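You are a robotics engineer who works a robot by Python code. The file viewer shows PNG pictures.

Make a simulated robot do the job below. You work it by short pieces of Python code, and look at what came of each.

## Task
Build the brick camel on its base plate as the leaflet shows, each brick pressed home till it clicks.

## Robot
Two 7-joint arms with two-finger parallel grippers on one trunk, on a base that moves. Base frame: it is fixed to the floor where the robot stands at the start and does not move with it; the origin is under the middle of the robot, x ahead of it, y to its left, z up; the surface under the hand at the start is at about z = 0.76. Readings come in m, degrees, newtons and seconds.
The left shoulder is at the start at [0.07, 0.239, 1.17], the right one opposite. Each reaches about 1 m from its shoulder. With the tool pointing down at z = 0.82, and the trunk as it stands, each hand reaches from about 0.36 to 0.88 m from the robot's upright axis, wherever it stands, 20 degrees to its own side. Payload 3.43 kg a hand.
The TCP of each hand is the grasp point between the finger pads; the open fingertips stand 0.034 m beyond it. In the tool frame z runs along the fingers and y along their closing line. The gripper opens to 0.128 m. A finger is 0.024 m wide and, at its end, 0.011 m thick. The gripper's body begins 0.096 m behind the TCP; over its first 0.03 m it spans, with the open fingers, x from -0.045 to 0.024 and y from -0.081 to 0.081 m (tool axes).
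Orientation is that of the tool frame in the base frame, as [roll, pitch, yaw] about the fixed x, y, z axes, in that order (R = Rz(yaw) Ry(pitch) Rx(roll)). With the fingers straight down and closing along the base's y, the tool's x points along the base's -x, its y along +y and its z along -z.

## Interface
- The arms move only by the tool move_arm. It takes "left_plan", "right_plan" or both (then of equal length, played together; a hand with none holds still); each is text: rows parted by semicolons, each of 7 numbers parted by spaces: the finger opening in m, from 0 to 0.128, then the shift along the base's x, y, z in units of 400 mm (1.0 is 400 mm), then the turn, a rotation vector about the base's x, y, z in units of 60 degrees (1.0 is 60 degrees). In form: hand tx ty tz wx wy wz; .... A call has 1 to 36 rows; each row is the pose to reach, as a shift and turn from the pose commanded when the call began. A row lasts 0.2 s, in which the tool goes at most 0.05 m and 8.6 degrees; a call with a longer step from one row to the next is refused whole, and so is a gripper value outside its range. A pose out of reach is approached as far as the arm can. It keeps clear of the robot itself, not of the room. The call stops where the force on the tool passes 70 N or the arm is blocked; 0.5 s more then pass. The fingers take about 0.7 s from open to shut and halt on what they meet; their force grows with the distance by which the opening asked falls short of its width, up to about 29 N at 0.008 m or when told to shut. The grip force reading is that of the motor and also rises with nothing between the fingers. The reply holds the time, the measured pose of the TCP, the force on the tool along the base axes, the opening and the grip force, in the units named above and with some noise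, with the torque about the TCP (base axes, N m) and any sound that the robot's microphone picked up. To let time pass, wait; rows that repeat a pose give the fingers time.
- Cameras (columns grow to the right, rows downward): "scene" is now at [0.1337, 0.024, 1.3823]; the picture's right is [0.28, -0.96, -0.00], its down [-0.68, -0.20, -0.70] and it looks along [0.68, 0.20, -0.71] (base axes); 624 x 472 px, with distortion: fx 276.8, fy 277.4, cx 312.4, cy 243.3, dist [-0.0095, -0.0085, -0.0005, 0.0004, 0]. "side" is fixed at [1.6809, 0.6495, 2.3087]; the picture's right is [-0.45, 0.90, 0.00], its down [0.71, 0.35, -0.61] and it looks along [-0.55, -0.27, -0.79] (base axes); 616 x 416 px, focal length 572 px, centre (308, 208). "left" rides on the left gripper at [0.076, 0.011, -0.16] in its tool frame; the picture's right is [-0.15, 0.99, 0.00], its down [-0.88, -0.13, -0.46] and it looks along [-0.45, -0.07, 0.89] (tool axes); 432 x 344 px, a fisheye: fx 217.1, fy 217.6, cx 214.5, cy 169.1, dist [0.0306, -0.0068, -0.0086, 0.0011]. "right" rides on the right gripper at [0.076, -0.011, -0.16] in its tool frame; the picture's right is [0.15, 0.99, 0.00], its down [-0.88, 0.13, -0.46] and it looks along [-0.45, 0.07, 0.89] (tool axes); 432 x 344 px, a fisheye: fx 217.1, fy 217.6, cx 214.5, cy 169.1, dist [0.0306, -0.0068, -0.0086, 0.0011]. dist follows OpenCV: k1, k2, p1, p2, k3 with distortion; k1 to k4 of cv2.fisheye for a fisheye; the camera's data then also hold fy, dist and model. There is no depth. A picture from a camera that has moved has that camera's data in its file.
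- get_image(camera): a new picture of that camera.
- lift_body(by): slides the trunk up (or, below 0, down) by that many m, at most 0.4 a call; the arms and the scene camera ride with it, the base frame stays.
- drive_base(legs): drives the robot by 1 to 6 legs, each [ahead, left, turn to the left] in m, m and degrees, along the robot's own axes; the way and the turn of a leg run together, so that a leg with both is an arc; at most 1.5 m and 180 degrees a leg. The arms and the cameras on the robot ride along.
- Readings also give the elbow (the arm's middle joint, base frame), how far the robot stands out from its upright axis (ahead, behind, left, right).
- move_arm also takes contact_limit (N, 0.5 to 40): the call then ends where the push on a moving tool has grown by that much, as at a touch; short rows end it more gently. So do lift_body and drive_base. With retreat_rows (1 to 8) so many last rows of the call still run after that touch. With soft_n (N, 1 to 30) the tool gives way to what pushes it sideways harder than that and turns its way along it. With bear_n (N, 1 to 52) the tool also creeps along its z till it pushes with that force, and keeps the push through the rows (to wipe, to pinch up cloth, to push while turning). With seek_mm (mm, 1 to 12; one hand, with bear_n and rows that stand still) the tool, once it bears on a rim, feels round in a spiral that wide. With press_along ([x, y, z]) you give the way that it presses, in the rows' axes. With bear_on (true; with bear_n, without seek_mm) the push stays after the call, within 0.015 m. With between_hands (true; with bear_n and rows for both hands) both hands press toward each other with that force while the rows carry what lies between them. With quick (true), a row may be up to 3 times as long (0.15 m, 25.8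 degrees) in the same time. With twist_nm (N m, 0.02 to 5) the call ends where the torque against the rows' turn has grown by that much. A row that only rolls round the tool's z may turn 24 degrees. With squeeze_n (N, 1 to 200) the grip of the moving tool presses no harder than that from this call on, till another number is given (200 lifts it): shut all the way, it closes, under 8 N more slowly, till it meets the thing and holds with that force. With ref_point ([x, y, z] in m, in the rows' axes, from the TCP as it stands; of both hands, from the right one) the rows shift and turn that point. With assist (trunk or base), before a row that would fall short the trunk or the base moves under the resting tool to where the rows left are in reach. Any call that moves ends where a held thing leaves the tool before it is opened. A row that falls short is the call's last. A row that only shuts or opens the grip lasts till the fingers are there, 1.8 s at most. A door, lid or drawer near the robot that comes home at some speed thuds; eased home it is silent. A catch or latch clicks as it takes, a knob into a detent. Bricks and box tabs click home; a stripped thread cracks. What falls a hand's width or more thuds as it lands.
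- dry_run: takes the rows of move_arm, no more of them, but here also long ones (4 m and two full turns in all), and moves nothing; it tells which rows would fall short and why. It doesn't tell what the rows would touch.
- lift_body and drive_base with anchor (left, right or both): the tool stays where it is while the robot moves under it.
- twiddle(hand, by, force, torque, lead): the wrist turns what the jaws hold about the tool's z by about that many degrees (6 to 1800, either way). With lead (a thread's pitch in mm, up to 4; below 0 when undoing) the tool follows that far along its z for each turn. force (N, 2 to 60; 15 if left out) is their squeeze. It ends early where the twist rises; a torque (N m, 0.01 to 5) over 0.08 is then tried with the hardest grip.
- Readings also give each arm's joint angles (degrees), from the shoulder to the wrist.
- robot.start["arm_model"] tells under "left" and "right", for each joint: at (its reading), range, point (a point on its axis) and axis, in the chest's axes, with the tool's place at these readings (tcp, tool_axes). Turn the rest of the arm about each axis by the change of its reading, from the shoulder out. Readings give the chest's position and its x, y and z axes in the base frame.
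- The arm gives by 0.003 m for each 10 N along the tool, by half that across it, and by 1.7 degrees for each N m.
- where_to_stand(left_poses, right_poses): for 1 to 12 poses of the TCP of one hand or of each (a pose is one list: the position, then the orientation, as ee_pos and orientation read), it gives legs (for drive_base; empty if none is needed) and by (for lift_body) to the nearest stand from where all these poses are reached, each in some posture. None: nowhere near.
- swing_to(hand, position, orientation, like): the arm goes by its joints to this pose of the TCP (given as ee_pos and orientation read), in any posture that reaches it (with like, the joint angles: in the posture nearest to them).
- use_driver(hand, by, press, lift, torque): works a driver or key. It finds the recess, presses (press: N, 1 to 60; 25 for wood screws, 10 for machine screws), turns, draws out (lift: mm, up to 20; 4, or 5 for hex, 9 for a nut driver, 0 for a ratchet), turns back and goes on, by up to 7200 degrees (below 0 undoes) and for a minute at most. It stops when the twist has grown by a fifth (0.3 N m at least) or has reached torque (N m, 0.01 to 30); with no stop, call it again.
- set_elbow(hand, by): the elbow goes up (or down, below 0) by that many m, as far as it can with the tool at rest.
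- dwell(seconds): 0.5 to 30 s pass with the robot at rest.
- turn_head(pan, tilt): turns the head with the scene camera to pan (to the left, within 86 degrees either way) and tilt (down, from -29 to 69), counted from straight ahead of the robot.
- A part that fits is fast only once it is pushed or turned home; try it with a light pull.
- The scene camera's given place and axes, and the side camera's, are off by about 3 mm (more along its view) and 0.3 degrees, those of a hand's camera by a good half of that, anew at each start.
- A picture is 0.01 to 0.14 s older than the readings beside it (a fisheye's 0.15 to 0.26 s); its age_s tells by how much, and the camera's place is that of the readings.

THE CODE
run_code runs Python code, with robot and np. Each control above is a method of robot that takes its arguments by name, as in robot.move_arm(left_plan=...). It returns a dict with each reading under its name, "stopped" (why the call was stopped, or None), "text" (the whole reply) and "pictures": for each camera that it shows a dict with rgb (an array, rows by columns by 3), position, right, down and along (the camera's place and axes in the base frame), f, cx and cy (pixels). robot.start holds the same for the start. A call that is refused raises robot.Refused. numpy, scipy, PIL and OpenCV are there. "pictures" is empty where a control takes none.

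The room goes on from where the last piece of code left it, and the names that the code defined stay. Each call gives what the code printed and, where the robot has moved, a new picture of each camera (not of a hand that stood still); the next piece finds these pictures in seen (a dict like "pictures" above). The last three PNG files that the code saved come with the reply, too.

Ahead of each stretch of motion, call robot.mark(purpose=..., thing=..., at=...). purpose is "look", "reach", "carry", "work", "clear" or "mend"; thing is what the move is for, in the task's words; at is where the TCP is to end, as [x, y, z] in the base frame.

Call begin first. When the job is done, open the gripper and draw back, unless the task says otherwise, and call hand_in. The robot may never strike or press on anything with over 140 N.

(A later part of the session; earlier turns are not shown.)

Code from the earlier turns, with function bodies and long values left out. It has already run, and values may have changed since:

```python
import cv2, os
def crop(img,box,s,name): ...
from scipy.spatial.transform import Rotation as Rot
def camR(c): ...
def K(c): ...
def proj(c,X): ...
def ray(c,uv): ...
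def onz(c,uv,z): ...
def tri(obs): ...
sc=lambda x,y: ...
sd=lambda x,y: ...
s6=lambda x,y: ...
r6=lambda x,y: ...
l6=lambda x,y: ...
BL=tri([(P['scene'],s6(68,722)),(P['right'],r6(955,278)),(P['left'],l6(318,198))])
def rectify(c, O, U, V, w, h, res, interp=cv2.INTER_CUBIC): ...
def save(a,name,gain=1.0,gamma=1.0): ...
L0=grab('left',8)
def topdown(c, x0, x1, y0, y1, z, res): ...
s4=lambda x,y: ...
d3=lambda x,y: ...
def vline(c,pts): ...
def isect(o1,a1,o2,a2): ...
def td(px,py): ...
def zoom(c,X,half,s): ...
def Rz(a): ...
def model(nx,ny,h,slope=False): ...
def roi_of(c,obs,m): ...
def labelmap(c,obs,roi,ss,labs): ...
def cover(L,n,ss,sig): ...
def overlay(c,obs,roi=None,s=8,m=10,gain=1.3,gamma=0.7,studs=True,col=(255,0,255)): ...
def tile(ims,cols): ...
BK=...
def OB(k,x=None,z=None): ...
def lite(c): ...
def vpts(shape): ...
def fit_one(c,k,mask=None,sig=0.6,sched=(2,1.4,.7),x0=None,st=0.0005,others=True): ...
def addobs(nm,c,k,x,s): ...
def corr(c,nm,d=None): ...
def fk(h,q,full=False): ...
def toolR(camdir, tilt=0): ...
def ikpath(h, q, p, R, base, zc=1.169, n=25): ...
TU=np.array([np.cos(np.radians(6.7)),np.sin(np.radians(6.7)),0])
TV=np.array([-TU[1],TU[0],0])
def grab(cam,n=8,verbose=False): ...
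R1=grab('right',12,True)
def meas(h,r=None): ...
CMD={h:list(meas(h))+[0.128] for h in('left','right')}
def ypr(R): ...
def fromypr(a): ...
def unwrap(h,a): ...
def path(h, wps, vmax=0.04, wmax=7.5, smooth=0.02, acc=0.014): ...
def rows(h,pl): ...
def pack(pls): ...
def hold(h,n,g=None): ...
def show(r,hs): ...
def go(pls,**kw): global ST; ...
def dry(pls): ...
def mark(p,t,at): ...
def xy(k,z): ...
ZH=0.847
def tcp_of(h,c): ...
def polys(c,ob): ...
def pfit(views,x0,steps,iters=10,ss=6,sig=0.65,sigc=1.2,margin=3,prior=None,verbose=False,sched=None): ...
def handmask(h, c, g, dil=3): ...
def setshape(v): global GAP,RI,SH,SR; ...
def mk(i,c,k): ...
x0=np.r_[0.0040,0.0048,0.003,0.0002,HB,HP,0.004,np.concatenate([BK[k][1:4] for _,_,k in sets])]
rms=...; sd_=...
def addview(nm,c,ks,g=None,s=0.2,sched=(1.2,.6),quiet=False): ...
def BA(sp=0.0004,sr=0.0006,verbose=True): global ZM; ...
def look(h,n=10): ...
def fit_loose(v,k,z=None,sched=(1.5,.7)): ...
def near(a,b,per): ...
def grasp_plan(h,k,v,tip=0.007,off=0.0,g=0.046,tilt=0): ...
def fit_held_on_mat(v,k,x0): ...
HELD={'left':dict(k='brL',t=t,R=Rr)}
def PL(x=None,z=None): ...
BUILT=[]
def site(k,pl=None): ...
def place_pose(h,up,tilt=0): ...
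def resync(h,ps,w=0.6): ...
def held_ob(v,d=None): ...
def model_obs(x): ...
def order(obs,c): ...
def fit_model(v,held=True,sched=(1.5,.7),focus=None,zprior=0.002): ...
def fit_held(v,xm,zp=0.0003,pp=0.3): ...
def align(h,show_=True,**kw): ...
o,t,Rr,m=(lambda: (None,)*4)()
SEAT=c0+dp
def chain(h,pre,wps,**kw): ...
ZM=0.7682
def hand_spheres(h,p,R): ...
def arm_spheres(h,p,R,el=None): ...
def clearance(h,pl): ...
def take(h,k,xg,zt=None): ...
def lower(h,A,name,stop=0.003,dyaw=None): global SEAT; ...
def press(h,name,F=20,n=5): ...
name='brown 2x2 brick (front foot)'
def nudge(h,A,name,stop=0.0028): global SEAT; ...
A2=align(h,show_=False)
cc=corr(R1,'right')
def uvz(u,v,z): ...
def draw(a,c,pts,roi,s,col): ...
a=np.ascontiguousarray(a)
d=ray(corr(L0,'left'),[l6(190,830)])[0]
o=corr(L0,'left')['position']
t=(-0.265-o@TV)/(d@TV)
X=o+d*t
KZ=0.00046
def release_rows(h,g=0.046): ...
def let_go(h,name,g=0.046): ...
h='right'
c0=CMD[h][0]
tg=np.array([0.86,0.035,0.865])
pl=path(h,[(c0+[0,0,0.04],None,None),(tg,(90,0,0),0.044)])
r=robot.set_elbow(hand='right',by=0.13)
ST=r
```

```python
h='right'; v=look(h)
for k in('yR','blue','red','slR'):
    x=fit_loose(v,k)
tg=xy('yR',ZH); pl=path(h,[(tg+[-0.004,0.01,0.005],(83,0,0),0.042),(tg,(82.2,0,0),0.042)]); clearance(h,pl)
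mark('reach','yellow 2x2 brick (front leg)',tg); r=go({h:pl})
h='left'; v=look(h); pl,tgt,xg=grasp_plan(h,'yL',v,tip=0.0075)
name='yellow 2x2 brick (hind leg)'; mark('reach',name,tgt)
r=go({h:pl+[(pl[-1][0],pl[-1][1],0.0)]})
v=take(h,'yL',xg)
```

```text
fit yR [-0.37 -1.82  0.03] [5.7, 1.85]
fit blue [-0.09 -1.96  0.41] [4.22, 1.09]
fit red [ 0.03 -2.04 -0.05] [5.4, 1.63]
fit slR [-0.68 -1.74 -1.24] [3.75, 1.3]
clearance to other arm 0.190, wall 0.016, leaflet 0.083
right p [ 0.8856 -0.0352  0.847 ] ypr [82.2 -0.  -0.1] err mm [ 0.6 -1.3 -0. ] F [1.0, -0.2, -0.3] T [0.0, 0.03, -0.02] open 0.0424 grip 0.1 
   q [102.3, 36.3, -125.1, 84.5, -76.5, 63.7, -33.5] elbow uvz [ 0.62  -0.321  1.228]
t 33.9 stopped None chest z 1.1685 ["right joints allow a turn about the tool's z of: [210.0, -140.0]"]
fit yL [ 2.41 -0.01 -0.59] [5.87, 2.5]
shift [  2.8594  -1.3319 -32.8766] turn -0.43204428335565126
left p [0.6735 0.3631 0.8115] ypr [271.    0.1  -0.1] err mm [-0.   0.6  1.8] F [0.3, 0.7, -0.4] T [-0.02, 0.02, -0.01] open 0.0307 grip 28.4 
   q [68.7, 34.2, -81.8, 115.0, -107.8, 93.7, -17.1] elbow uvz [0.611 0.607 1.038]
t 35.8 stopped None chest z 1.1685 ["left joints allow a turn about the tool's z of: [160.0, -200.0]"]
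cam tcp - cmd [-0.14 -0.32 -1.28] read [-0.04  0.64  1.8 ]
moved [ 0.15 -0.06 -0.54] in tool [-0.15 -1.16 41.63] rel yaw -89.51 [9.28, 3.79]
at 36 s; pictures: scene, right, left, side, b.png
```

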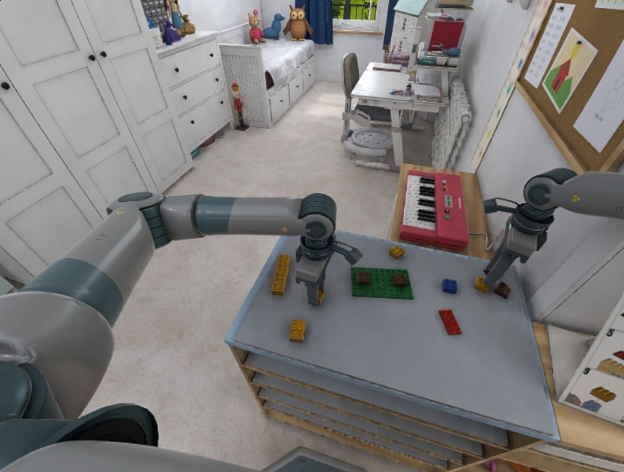

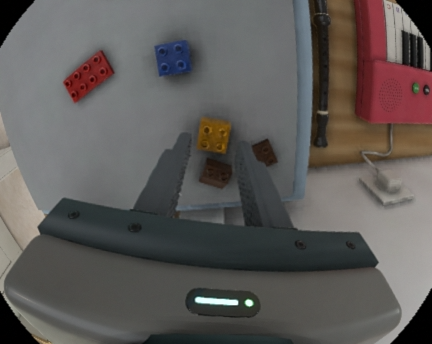

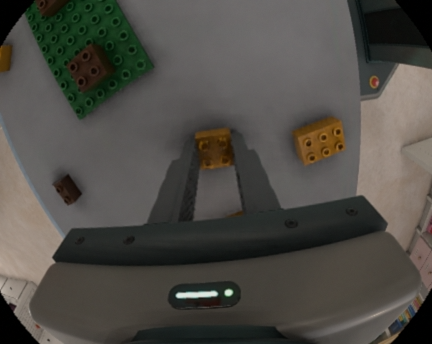

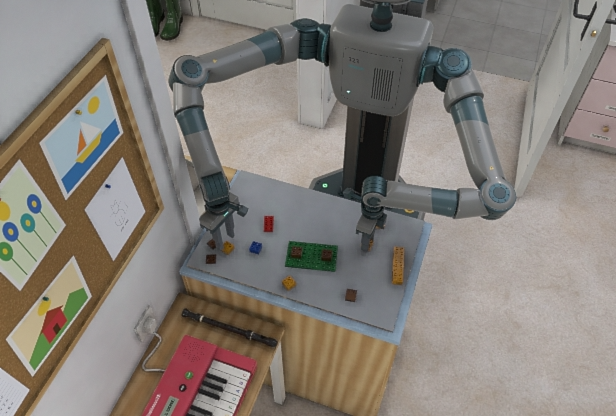

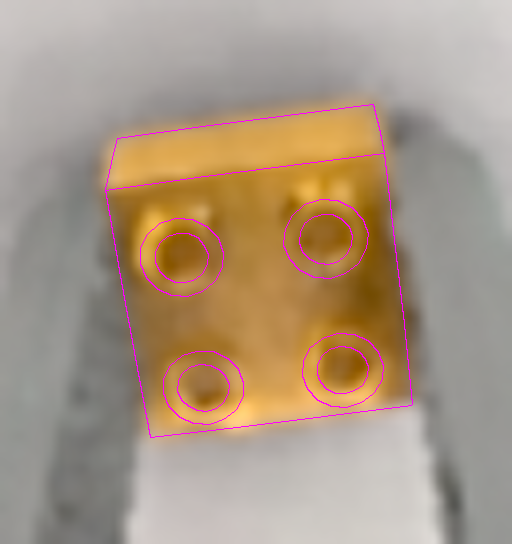

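```python
YT={'left':-0.0009,'right':0.0009}
def carry(h,name,up=0.011,clear=0.03,tilt=0,lift=0.03,via=None,run=True):
    p,a=place_pose(h,up,tilt); c0=CMD[h][0]; a0=unwrap(h,ypr(CMD[h][1])); a=unwrap(h,a)
    zt=max(p[2]+clear,c0[2]+lift); l=c0-CMD[h][1][:,2]*lift
    wp=[(l,None,None)]+(via if via else [(np.r_[(l[:2]*0.55+p[:2]*0.45),zt+0.004],a0*0.5+a*0.5,None)])+[(np.r_[p[:2],zt-0.008],a,None),(p,a,None)]
    pl=path(h,wp,wmax=8); clearance(h,pl)
    if run: mark('carry',name,p); go({h:pl})
    return pl
BK['plate'][1:4]=[0.7893,0.2195,-70.4]
HELD['left']['t'][2]-=0.0005
pl=carry('left',name); A=align('left')
```

```text
clearance to other arm 0.094, wall 0.307, leaflet 0.317
left p [0.7748 0.2643 0.846 ] ypr [289.8   0.1   0.1] err mm [2.6 0.1 0.1] F [-0.7, -0.1, -0.5] T [0.01, -0.02, 0.02] open 0.0307 grip 28.7 
   q [73.8, 16.7, -79.4, 92.2, -105.8, 96.2, -4.1] elbow uvz [0.666 0.483 1.06 ]
t 37.9 stopped None chest z 1.1685 ["left joints allow a turn about the tool's z of: [170.0, -180.0]"]
cam tcp - cmd [ 2.33  0.25 -0.62] ypr [289.54  -0.     0.05]
plate [ 0.76  0.71 -0.17  0.09] [0.01 0.01 0.04 0.01] [5.94, 1.95]
held [ 0.35  0.01  0.   -0.29  0.01] [0.04 0.05 0.03 0.13 0.03] [8.85, 4.21]
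to go (plate axes) mm [ -1.31  -1.43 -10.55] yaw 0.34 tool yaw off 0.15
at 38 s; pictures: scene, left, side, a.png
```

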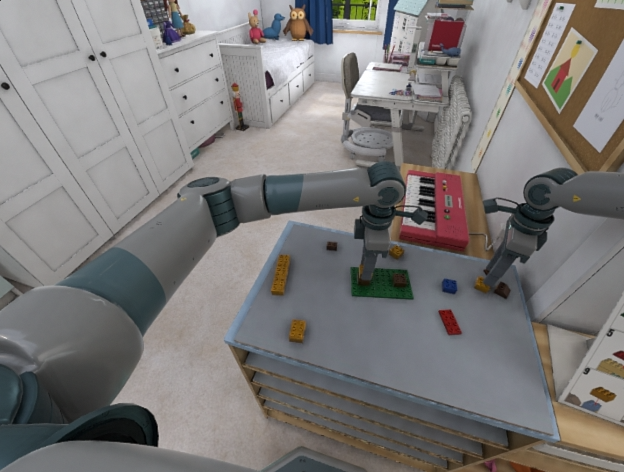

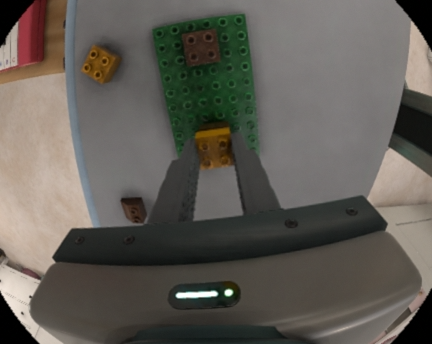

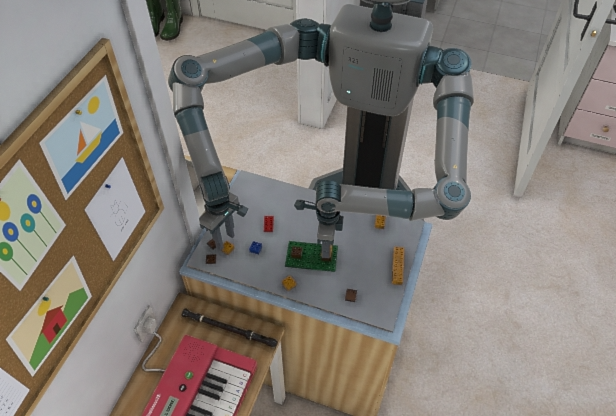

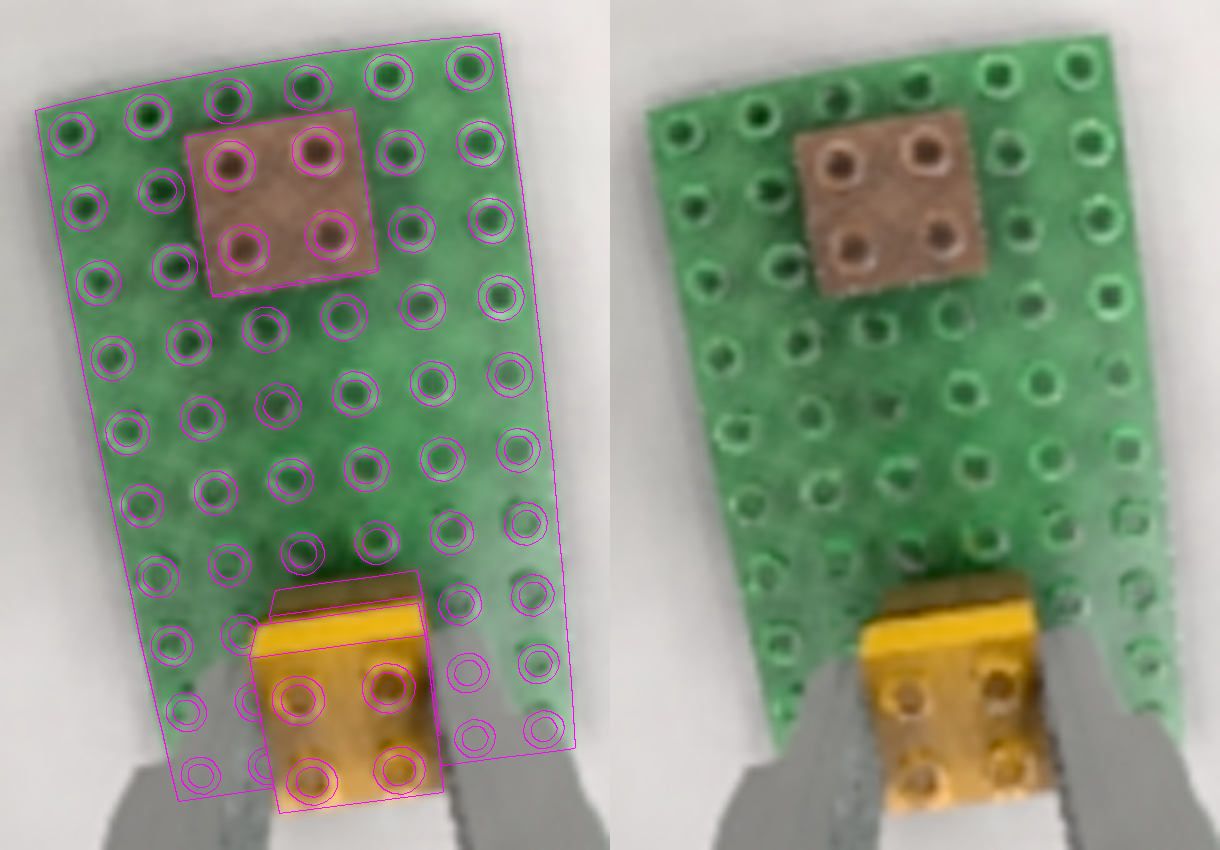

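```python
def biased(A,bx=0,by=0.00025):
    A['dp']=A['dp']+Rz(A['xm'][3])@[bx,by,0]; return A
def seat(h,A,name,F=20,tol=0.0009,n=5,**kw):
    lower(h,biased(A),name); A2=biased(align(h,show_=False,**kw))
    if np.linalg.norm(A2['dp'][:2])>=tol and np.linalg.norm(A2['dp'][:2])<0.003:
        nudge(h,A2,name); A2=biased(align(h,show_=False,**kw))
    if np.linalg.norm(A2['dp'][:2])<tol+0.0002:
        ok=press(h,name,F,n); print('click',ok); return ok,align(h,**kw)
    return False,A2
ok,A3=seat('left',A,name)
```

```text
left p [0.7722 0.2652 0.8397] ypr [289.8   0.    0.1] err mm [1.6 0.2 1.3] F [-0.7, 1.3, 1.1] T [-0.01, 0.02, 0.0] open 0.0307 grip 28.6 
   q [73.3, 16.9, -79.7, 92.6, -106.2, 95.8, -3.9] elbow uvz [0.665 0.485 1.05 ]
t 38.8 stopped None chest z 1.1686 ["left joints allow a turn about the tool's z of: [170.0, -180.0]"]
cam tcp - cmd [ 0.78 -1.84  0.96] ypr [289.51   0.02   0.04]
plate [ 0.07 -0.46 -0.65  0.07] [0.01 0.01 0.04 0.01] [6.32, 1.94]
held [ 0.28  0.01  0.   -0.42  0.01] [0.04 0.05 0.03 0.16 0.03] [8.47, 4.1]
to go (plate axes) mm [-0.49  0.9  -5.05] yaw 0.23 tool yaw off 0.16
left p [0.7723 0.2654 0.8396] ypr [289.5  -0.1   0.2] err mm [ 0.8 -0.5  3.5] F [-2.0, -0.5, 8.3] T [-0.09, -0.04, -0.02] open 0.0307 grip 28.9 
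   q [73.2, 17.0, -79.6, 92.6, -106.2, 95.6, -4.1] elbow uvz [0.665 0.487 1.054]
t 39.5 stopped None chest z 1.1692 ["left joints allow a turn about the tool's z of: [170.0, -180.0]"]
cam tcp - cmd [ 1.36 -0.97  2.89] ypr [289.38  -0.26   0.26]
plate [ 1.93  1.21  0.78 -0.02] [0.01 0.01 0.04 0.01] [6.24, 1.89]
held [ 0.51  0.04 -0.01 -0.27  0.01] [0.04 0.05 0.03 0.16 0.03] [8.43, 4.11]
to go (plate axes) mm [-0.76  1.18 -3.32] yaw 0.41 tool yaw off 0.2
at 39 s; pictures: scene, left, side
```

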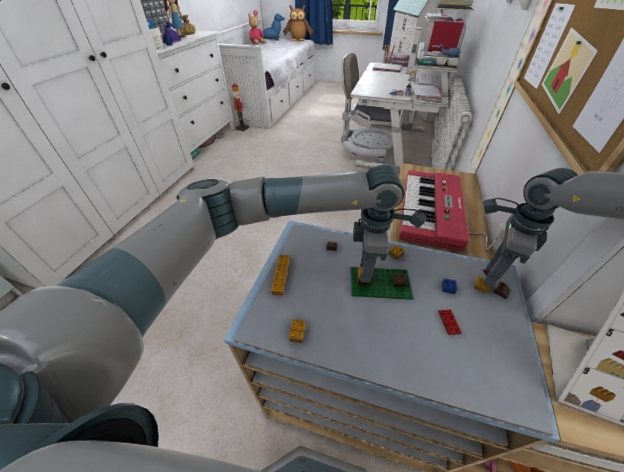

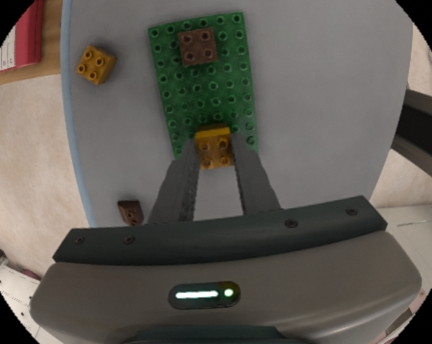

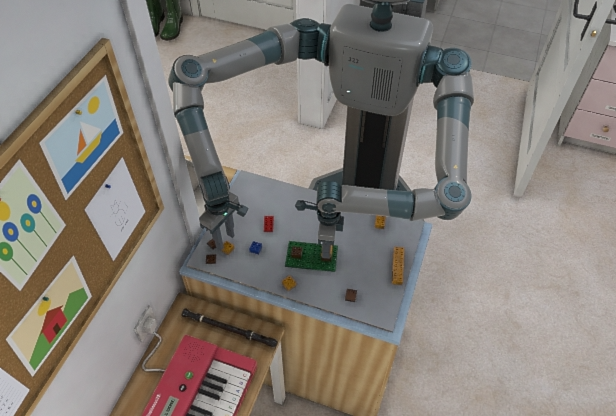

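```python
h='left'; mark('work',name,SEAT)
r=go({h:hold(h,3)},bear_n=20,seek_mm=3); print(r['text'][-500:]); A3=align(h)
```

```text
left p [0.7702 0.2651 0.8349] ypr [289.8   0.    0.1] err mm [-1.3 -0.8 -1.2] F [-2.4, 0.6, 3.4] T [-0.03, -0.02, 0.0] open 0.0307 grip 28.9 
   q [73.0, 17.1, -79.9, 92.8, -106.4, 95.4, -3.6] elbow uvz [0.662 0.49  1.05 ]
t 43.6 stopped stopped in row 3 (left hand): it sank and bears again, or is held from two sides; the commanded pose is now the measured one chest z 1.1681 ["left joints allow a turn about the tool's z of: [170.0, -180.0]", 'the left tool went since the first touch: [-0.0013, 0.0002, -0.0041]', 'heard: click', 'stopped in row 3 (left hand): it sank and bears again, or is held from two sides; the commanded pose is now the measured one']
180.0]
the left tool went since the first touch: [-0.0013, 0.0002, -0.0041]
trunk travel left (down, up): [-0.649, 0.291]
robot x, y, heading: [0.1767, 0.1738, 7.0]
stands out: [0.75, 0.299, 0.405, 0.56]
chest position: [0.1794, 0.1717, 1.1681]
chest axes: [[0.9929, 0.119, -0.0047], [-0.119, 0.9929, 0.0008], [0.0047, -0.0003, 1.0]]
head pan, tilt: [16.3, 45.0]
heard: click
stopped in row 3 (left hand): it sank and bears again, or is held from two sides; the commanded pose is now the measured one
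cam tcp - cmd [-0.35 -2.21 -0.69] ypr [289.78  -0.14   0.11]
plate [-0.93 -1.26  1.17  0.22] [0.01 0.01 0.04 0.01] [6.43, 1.98]
held [ 0.23 -0.06 -0.   -0.92  0.01] [0.04 0.05 0.03 0.2  0.03] [8.65, 4.01]
to go (plate axes) mm [ 0.4  -0.52  0.66] yaw -0.39 tool yaw off 0.04
at 44 s; pictures: scene, left, side, a.png
```

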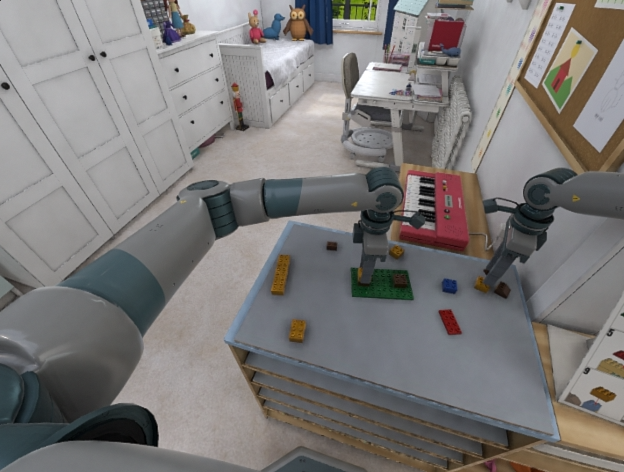

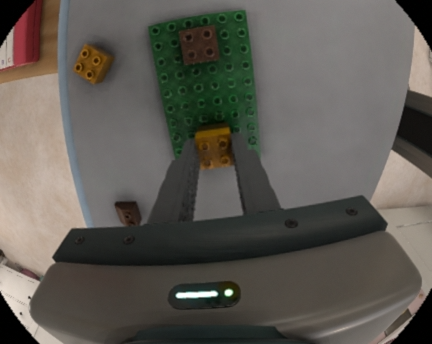

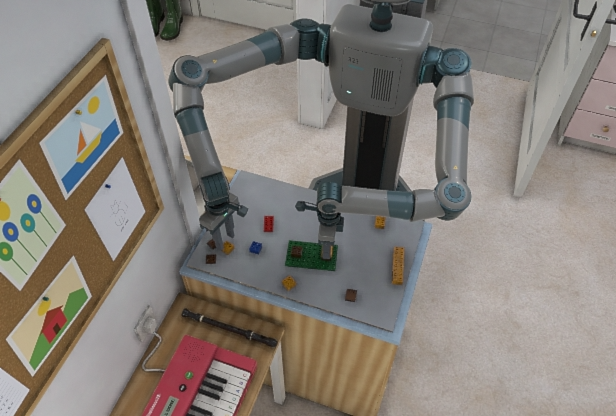

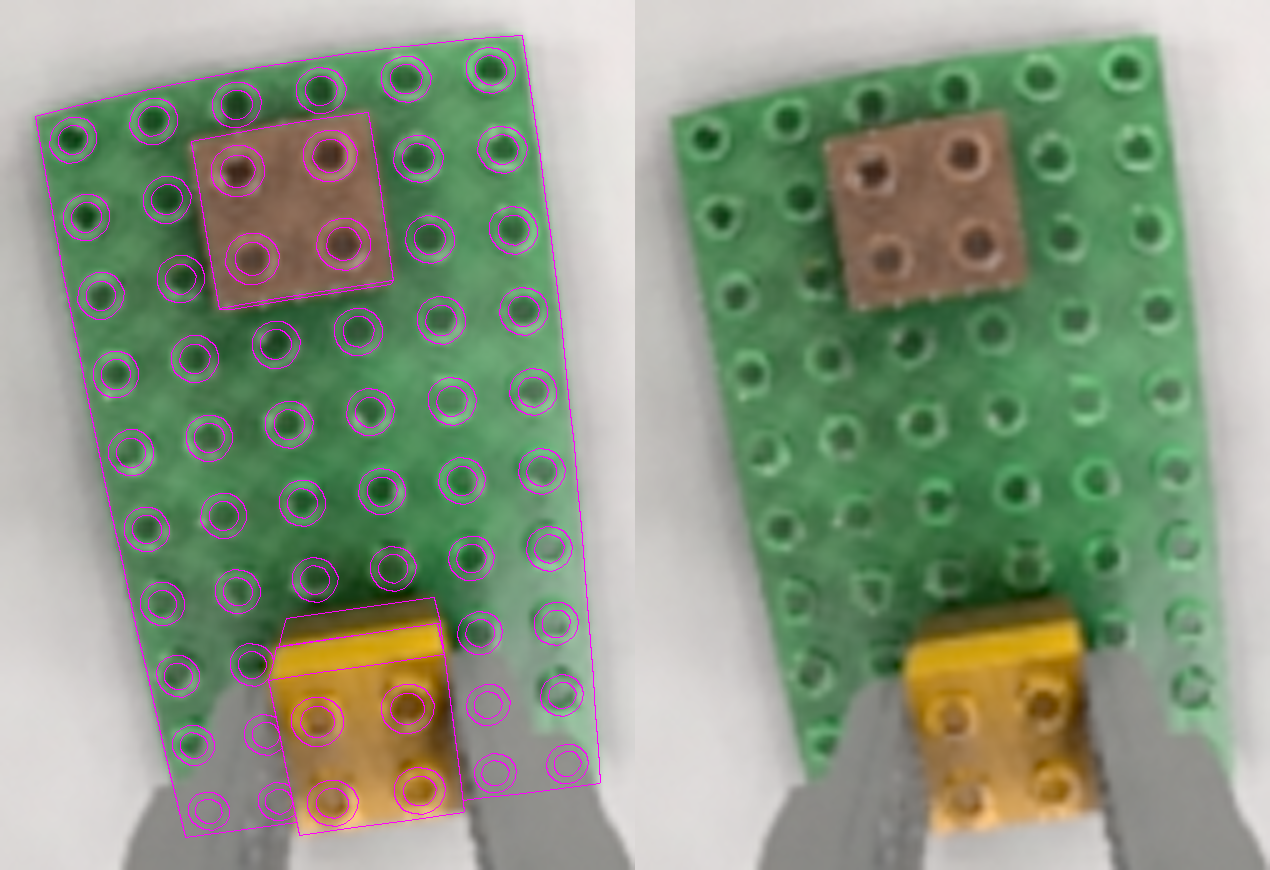

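```python
def let_go(h,name,g=0.046,relaxed=False):
    BUILT.append(HELD.pop(h)['k'])
    if relaxed:
        CMD[h][0],CMD[h][1]=meas(h); pre=[(CMD[h][0],CMD[h][1],g)]
    else: pre=release_rows(h,g)
    mark('clear',name,pre[-1][0]); go({h:pre})
    d=meas(h)[0]-CMD[h][0]; CMD[h][0]=CMD[h][0]+0.7*d
h='left'; let_go(h,name,relaxed=True); c0=CMD[h][0]
tg=xy('y28',ZH); pl=path(h,[(c0+[0,0,0.035],None,None),(tg+[0.008,-0.025,0.015],(204,0,0),0.05),(tg,(198.7,0,0),0.05)],wmax=8); clearance(h,pl)
mark('reach','yellow 2x8 brick (body)',tg); r=go({h:pl})
h='right'; v=look(h); x=fit_loose(v,'plB'); x=fit_loose(v,'slR'); pl,tgt,xg=grasp_plan(h,'yR',v,tip=0.0085,g=0.041); clearance(h,pl)
a=np.ascontiguousarray(overlay(v['cc'],[OB('yR',xg)],roi=(150,100,330,240),s=7,gain=1.6))
T=tgt+v['p']-CMD[h][0]
for s in(1,-1): draw(a,v['cc'],[T+pl[-1][1]@[x_,s*y_,0.034] for x_,y_ in((-.012,.0205),(.012,.0205),(.012,.0315),(-.012,.0315),(-.012,.0205))],np.array([150,100]),7,(255,0,0))
for u_ in(0.805,0.872): draw(a,v['cc'],[uvz(u_,-0.253,z) for z in np.linspace(0.76,0.9,10)],np.array([150,100]),7,(0,0,255))
save(a,'a.png')
```

```text
left p [0.771  0.2654 0.8356] ypr [289.8   0.    0.1] err mm [0.8 0.3 0.7] F [0.2, 0.0, -0.6] T [-0.01, -0.02, -0.02] open 0.0454 grip 0.0 
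   q [72.9, 17.1, -79.9, 92.8, -106.5, 95.4, -3.6] elbow uvz [0.662 0.49  1.05 ]
t 44.2 stopped None chest z 1.1684 ["left joints allow a turn about the tool's z of: [170.0, -180.0]"]
clearance to other arm 0.095, wall 0.308, leaflet 0.319
left p [0.7029 0.4802 0.8467] ypr [198.7   0.    0.4] err mm [-0.4  0.2 -0.3] F [-0.6, 0.5, 0.1] T [0.02, -0.03, -0.04] open 0.0496 grip 0.1 
   q [75.2, 46.8, -82.9, 110.8, -100.9, 89.7, -104.7] elbow uvz [0.569 0.683 1.09 ]
t 48.5 stopped None chest z 1.1686 ["left joints allow a turn about the tool's z of: [60.0, -280.0]"]
fit plB [-1.08 -0.09 -0.36] [4.98, 0.98]
fit slR [-1.97 -3.88 -0.97] [3.43, 0.55]
fit yR [-1.67 -2.4  -0.72] [5.37, 2.19]
shift [  0.0396  -0.9532 -36.3   ] turn -0.9665924272241853
clearance to other arm 0.335, wall 0.012, leaflet 0.048
at 48 s; pictures: scene, left, side, a.png
```

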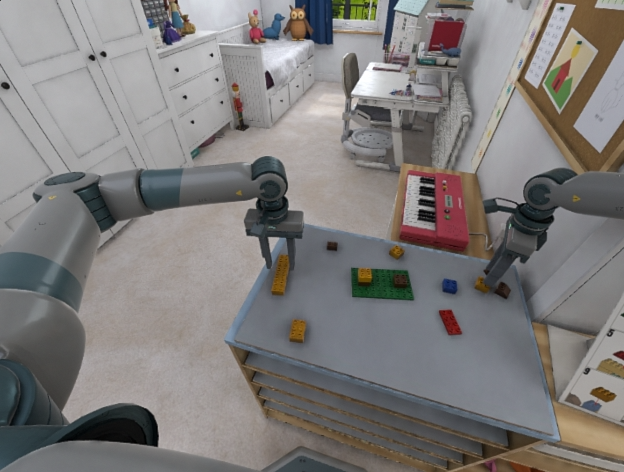

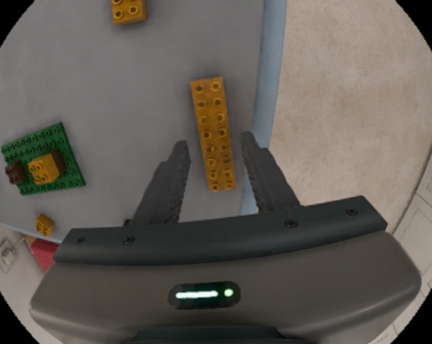

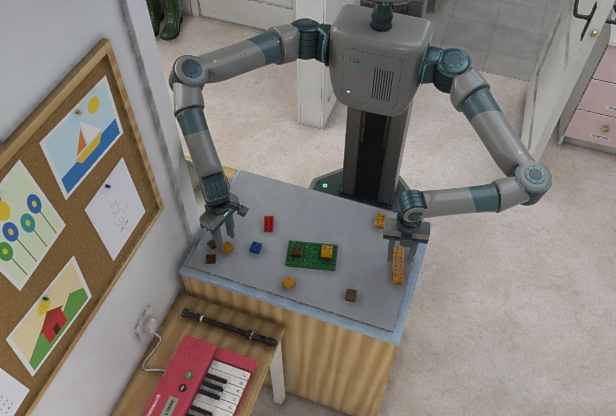

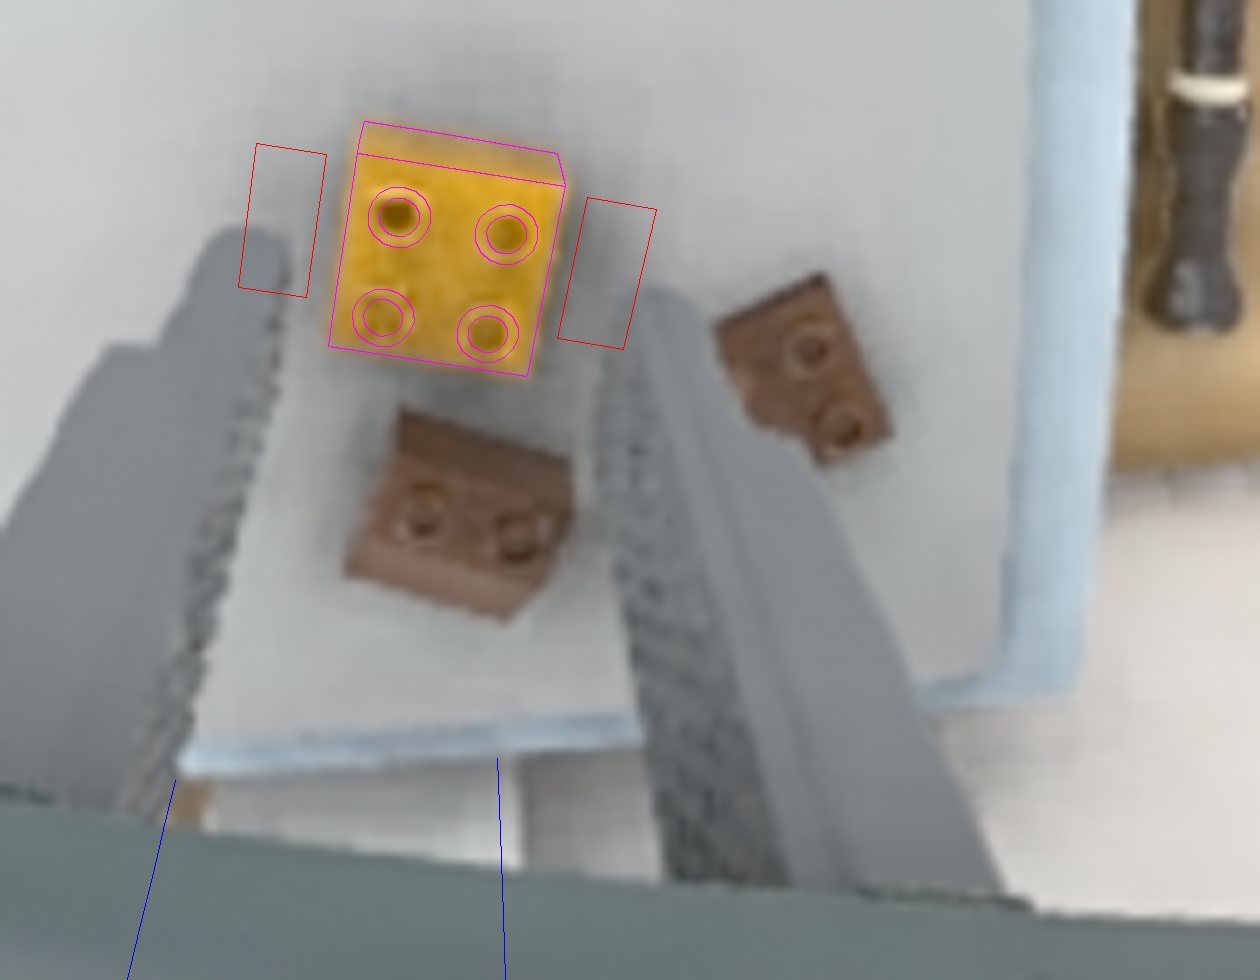

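```python
name='yellow 2x2 brick (front leg)'; mark('reach',name,tgt)
r=go({h:pl+[(pl[-1][0],pl[-1][1],0.0)]})
v=take(h,'yR',xg); HELD[h]['t'][2]-=0.0007
# plate from the left hand's still picture
vL=look('left'); xm=fit_model(vL,held=False)
pl=carry(h,name,up=0.008,run=False)
```

```text
right p [ 0.8842 -0.0352  0.8106] ypr [81.3  0.1  0. ] err mm [-0.8 -0.3 -0.1] F [-0.2, 0.4, 0.1] T [-0.04, -0.03, -0.01] open 0.0303 grip 28.9 
   q [98.8, 35.5, -125.3, 82.7, -77.9, 61.3, -32.5] elbow uvz [ 0.627 -0.312  1.207]
t 49.9 stopped None chest z 1.1686 ["right joints allow a turn about the tool's z of: [210.0, -140.0]"]
cam tcp - cmd [-2.08 -0.6  -0.24] read [-0.83 -0.3  -0.1 ]
moved [ 0.38  0.95 -0.74] in tool [ 0.2   0.79 42.41] rel yaw 90.51 [7.8, 3.94]
plate [-1.07 -1.71 -0.5   0.03] [0.02 0.03 0.03 0.01] [5.3, 1.46]
clearance to other arm 0.113, wall 0.012, leaflet 0.056
at 50 s; pictures: scene, right, side, b.png
```

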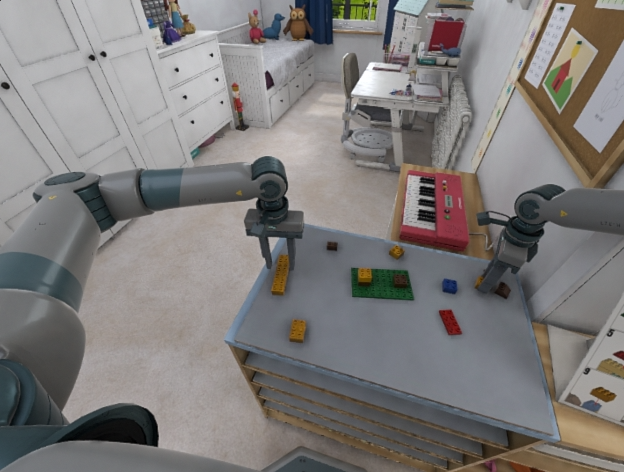

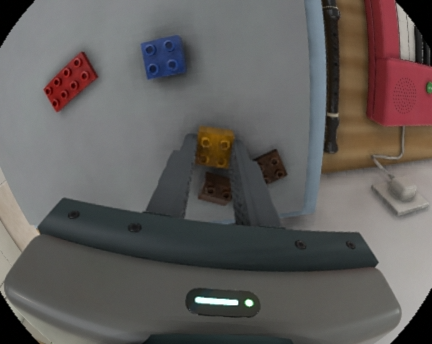

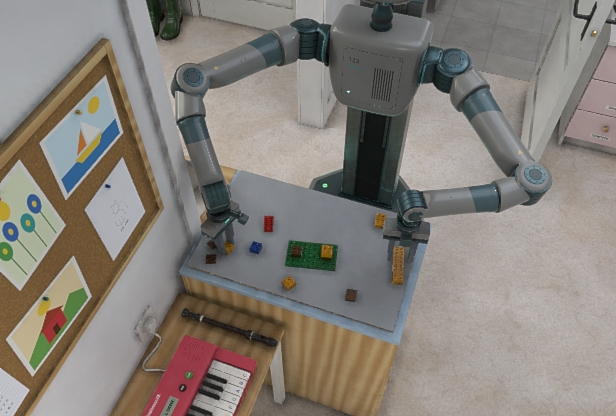

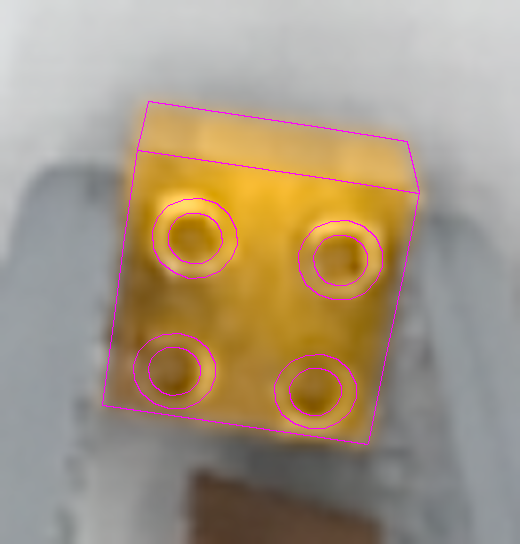

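```python
BK['plate'][1:4]=[0.7884,0.2185,-70.3]
pl=carry(h,name,up=0.009); A=align(h)
```

```text
clearance to other arm 0.114, wall 0.012, leaflet 0.056
right p [0.8036 0.1721 0.8443] ypr [109.9  -0.1  -0.3] err mm [-0.3 -0.8 -0.2] F [-0.4, -0.1, 0.7] T [0.01, -0.01, 0.01] open 0.0303 grip 28.8 
   q [100.9, 18.5, -120.3, 92.6, -80.2, 62.8, -34.0] elbow uvz [ 0.673 -0.199  1.232]
t 53.3 stopped None chest z 1.1689 ["right joints allow a turn about the tool's z of: [220.0, -130.0]"]
cam tcp - cmd [-0.9  -1.22  0.49] ypr [110.04  -0.19  -0.27]
plate [-1.47 -0.83  1.4   0.07] [0.01 0.01 0.04 0.01] [6.51, 2.36]
held [ 0.53  0.01 -0.   -1.1   0.  ] [0.04 0.04 0.03 0.14 0.03] [9.76, 4.34]
to go (plate axes) mm [ 0.12 -0.54 -8.1 ] yaw -0.86 tool yaw off -0.27
at 53 s; pictures: scene, right, side, a.png
```

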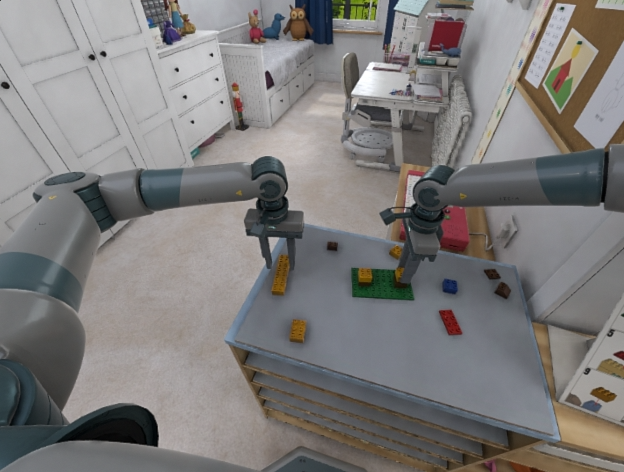

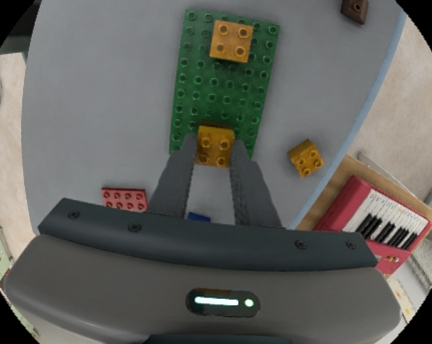

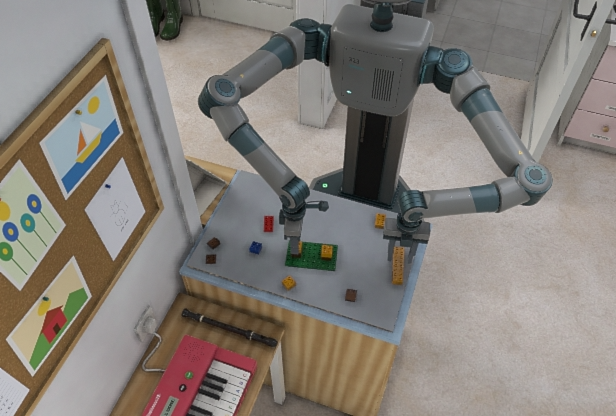

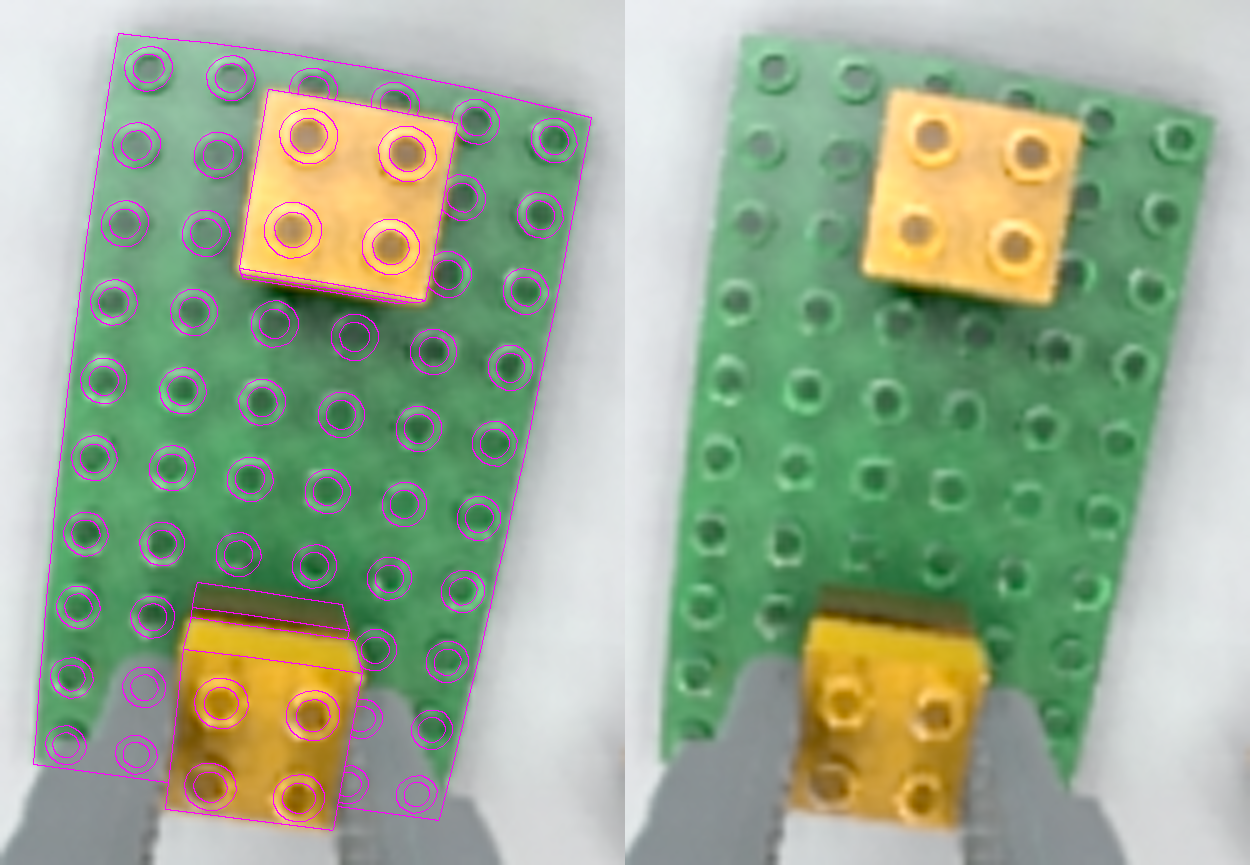

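```python
BIAS={'left':np.array([-0.0002,0.0003,0]),'right':np.array([0.0001,0.0003,0])}
def togo(h,A): return A['dp']+Rz(A['xm'][3])@BIAS[h]
def yawoff(A): return (A['xm'][3]-ypr(A['v']['R'])[0]+45)%90-45
def seat(h,A,name,F=20,n=5,usedy=False,**kw):
    global SEAT
    for it in range(3):
        dp=togo(h,A); dy=A['dy'] if usedy else yawoff(A); c0=CMD[h][0]; SEAT=c0+dp; R=Rz(dy if abs(dy)>0.15 else 0)@CMD[h][1]
        if np.linalg.norm(dp[:2])<0.0007 and (not usedy or abs(dy)<0.35): break
        if it==2: return False,A
        z=min(-dp[2],max(0.0068,-dp[2]-0.003)); mark('carry',name,SEAT+[0,0,z]); go({h:[(SEAT+[0,0,z],R,0.0)]}); A=align(h,show_=False,**kw)
    mark('carry',name,SEAT+[0,0,0.0025]); go({h:[(SEAT+[0,0,(0.0025-dp[2])/2],R,0.0),(SEAT+[0,0,0.0025],R,0.0)]}); A=align(h,show_=False,**kw)
    if np.linalg.norm(togo(h,A)[:2])<0.0008:
        ok=press(h,name,F,n); print('click',ok); return ok,align(h,**kw)
    return False,A
ok,A3=seat(h,A,name)
```

```text
right p [0.804  0.1709 0.84  ] ypr [109.4  -0.1  -0.3] err mm [ 0.3 -1.7  1.1] F [0.8, -0.4, 2.9] T [-0.04, -0.01, 0.0] open 0.0303 grip 29.1 
   q [100.5, 18.4, -120.4, 92.5, -80.5, 62.6, -33.4] elbow uvz [ 0.677 -0.198  1.228]
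t 54.0 stopped None chest z 1.1689 ["right joints allow a turn about the tool's z of: [210.0, -130.0]"]
cam tcp - cmd [-1.53 -0.7   0.73] ypr [109.48  -0.22  -0.19]
plate [-2.44  0.17 -0.98 -0.03] [0.01 0.01 0.04 0.01] [6.84, 2.4]
held [ 0.49 -0.07  0.   -0.97 -0.  ] [0.03 0.04 0.03 0.12 0.03] [10.06, 4.56]
to go (plate axes) mm [-0.7  -0.41 -5.12] yaw -0.26 tool yaw off 0.19
right p [0.8042 0.1708 0.8399] ypr [109.6  -0.4   0.1] err mm [ 0.5 -1.8  1. ] F [-2.1, -4.7, 21.2] T [0.09, 0.28, 0.07] open 0.0303 grip 29.4 
   q [100.1, 18.4, -120.2, 91.8, -80.1, 62.7, -34.2] elbow uvz [ 0.678 -0.195  1.224]
t 55.2 stopped None chest z 1.1677 ["right joints allow a turn about the tool's z of: [210.0, -130.0]"]
click False
cam tcp - cmd [-0.68 -0.72 -0.05] ypr [109.5   -0.48  -0.03]
plate [-1.43  0.31  0.18  0.  ] [0.01 0.01 0.03 0.01] [6.73, 2.33]
held [ 0.49  0.02 -0.   -0.75 -0.  ] [0.04 0.04 0.03 0.13 0.03] [10.29, 4.41]
to go (plate axes) mm [-0.61 -0.16 -3.18] yaw -0.04 tool yaw off 0.2
at 55 s; pictures: scene, right, side, a.png
```

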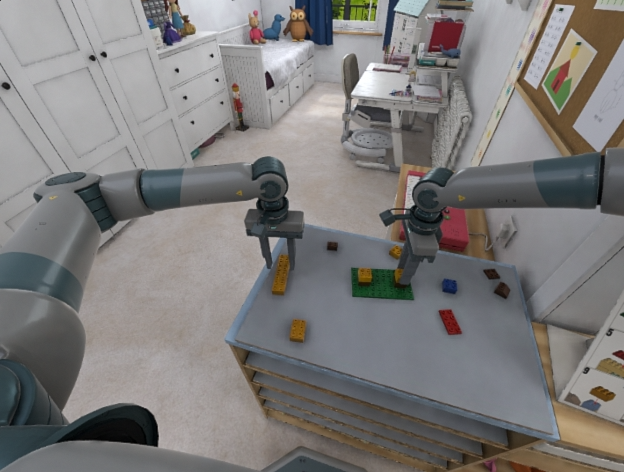

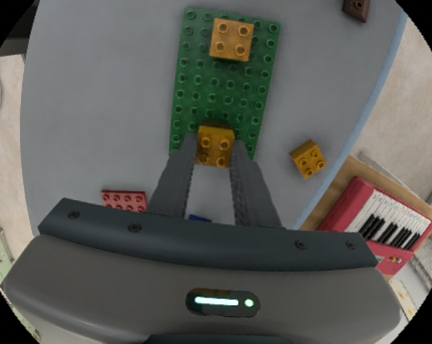

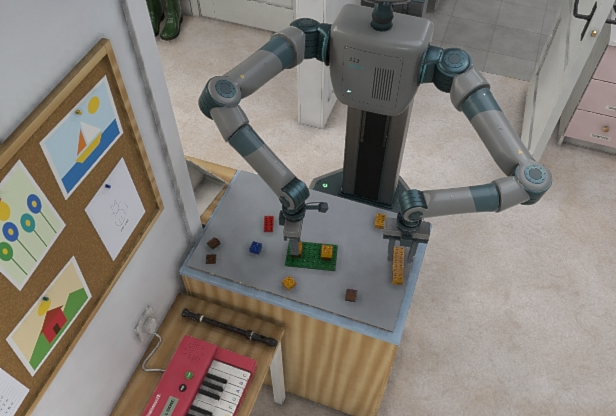

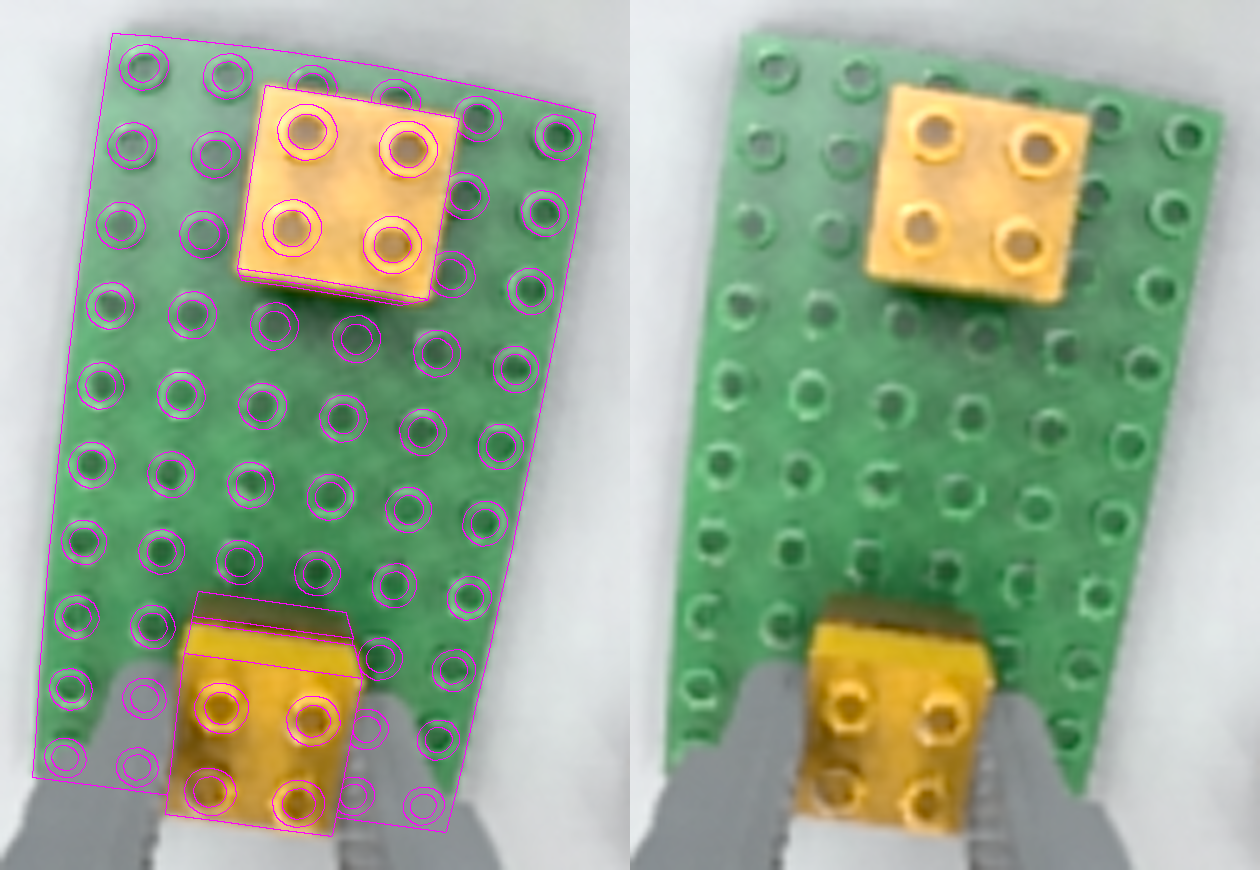

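```python
print(ST['pictures']['right']['age_s'],[robot.get_image(camera='right')['pictures']['right']['age_s'] for i in range(5)])
v=look('right')
for lab,c in(('reply',ST['pictures']['right']),('now',v['c'])):
    vv=dict(v); vv['c']=c; vv['cc']=corr(c,'right'); print(lab,c['position'],c['along']); fit_model(vv)
# free tilt fit
cc=v['cc']; ho=[held_ob(v)]; m=handmask('right',v['c'],0.032,dil=2)
def mo(x):
    pl=PL([x[0],x[1],x[3]],x[2]); pl['R']=pl['R']@Rot.from_euler('xy',x[4:6],degrees=True).as_matrix(); return [pl]+[site(k,pl) for k in BUILT]
x0=np.r_[BK['plate'][1:3],ZM,BK['plate'][3],0,0]
x,sd_,rms=pfit([(lambda x:(cc,mo(x)+ho),m,['plate']+BUILT)],x0,[3e-4,3e-4,6e-4,.25,.5,.4],sched=[1.5,.7],ss=4,iters=14)
print(((x-x0)*[1000,1000,1000,1,1,1]).round(2),(sd_*[1000,1000,1000,1,1,1]).round(2),rms)
```

```text
Traceback (most recent call last):
  File "code47", line 2, in <module>
    print(ST['pictures']['right']['age_s'],[robot.get_image(camera='right')['pictures']['right']['age_s'] for i in range(5)])
          ~~~~~~~~~~~~~~^^^^^^^^^
KeyError: 'right'
at 55 s; pictures: none, as the robot has not moved
```

```python
print(ST['pictures'].keys(),seen['right']['age_s'] if 'right' in seen else None,[robot.get_image(camera='right')['pictures']['right']['age_s'] for i in range(5)])
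v=look('right'); fit_model(v)
cc=v['cc']; ho=[held_ob(v)]; m=handmask('right',v['c'],0.032,dil=2)
def mo(x):
    pl=PL([x[0],x[1],x[3]],x[2]); pl['R']=pl['R']@Rot.from_euler('xy',x[4:6],degrees=True).as_matrix(); return [pl]+[site(k,pl) for k in BUILT]
x0=np.r_[BK['plate'][1:3],ZM,BK['plate'][3],0,0]
for lab,vv in(('pressing',v),('touch',None),('hover',A['v'])):
    if vv is None: continue
    cc=vv['cc']; ho=[held_ob(vv)]; m=handmask('right',vv['c'],0.032,dil=2)
    x,sd_,rms=pfit([(lambda x:(cc,mo(x)+ho),m,['plate']+BUILT)],x0,[3e-4,3e-4,6e-4,.25,.5,.4],sched=[1.5,.7],ss=4,iters=14)
    print(lab,vv['p'],((x-x0)*[1000,1000,1000,1,1,1]).round(2),(sd_*[1000,1000,1000,1,1,1]).round(2),rms)
```

```text
dict_keys([]) 0.189 [0.189, 0.189, 0.189, 0.189, 0.189]
plate [-1.43  0.32  0.19  0.  ] [0.01 0.01 0.03 0.01] [6.8, 2.35]
pressing [0.8031 0.1718 0.8389] [-1.45  0.4   0.37  0.02  0.01  0.33] [0.01 0.01 0.03 0.01 0.02 0.02] [6.77, 2.23]
hover [0.803  0.1716 0.845 ] [-1.44 -0.75  1.55  0.07  0.16  0.2 ] [0.01 0.01 0.04 0.01 0.02 0.02] [6.51, 2.34]
at 55 s; pictures: none, as the robot has not moved
```

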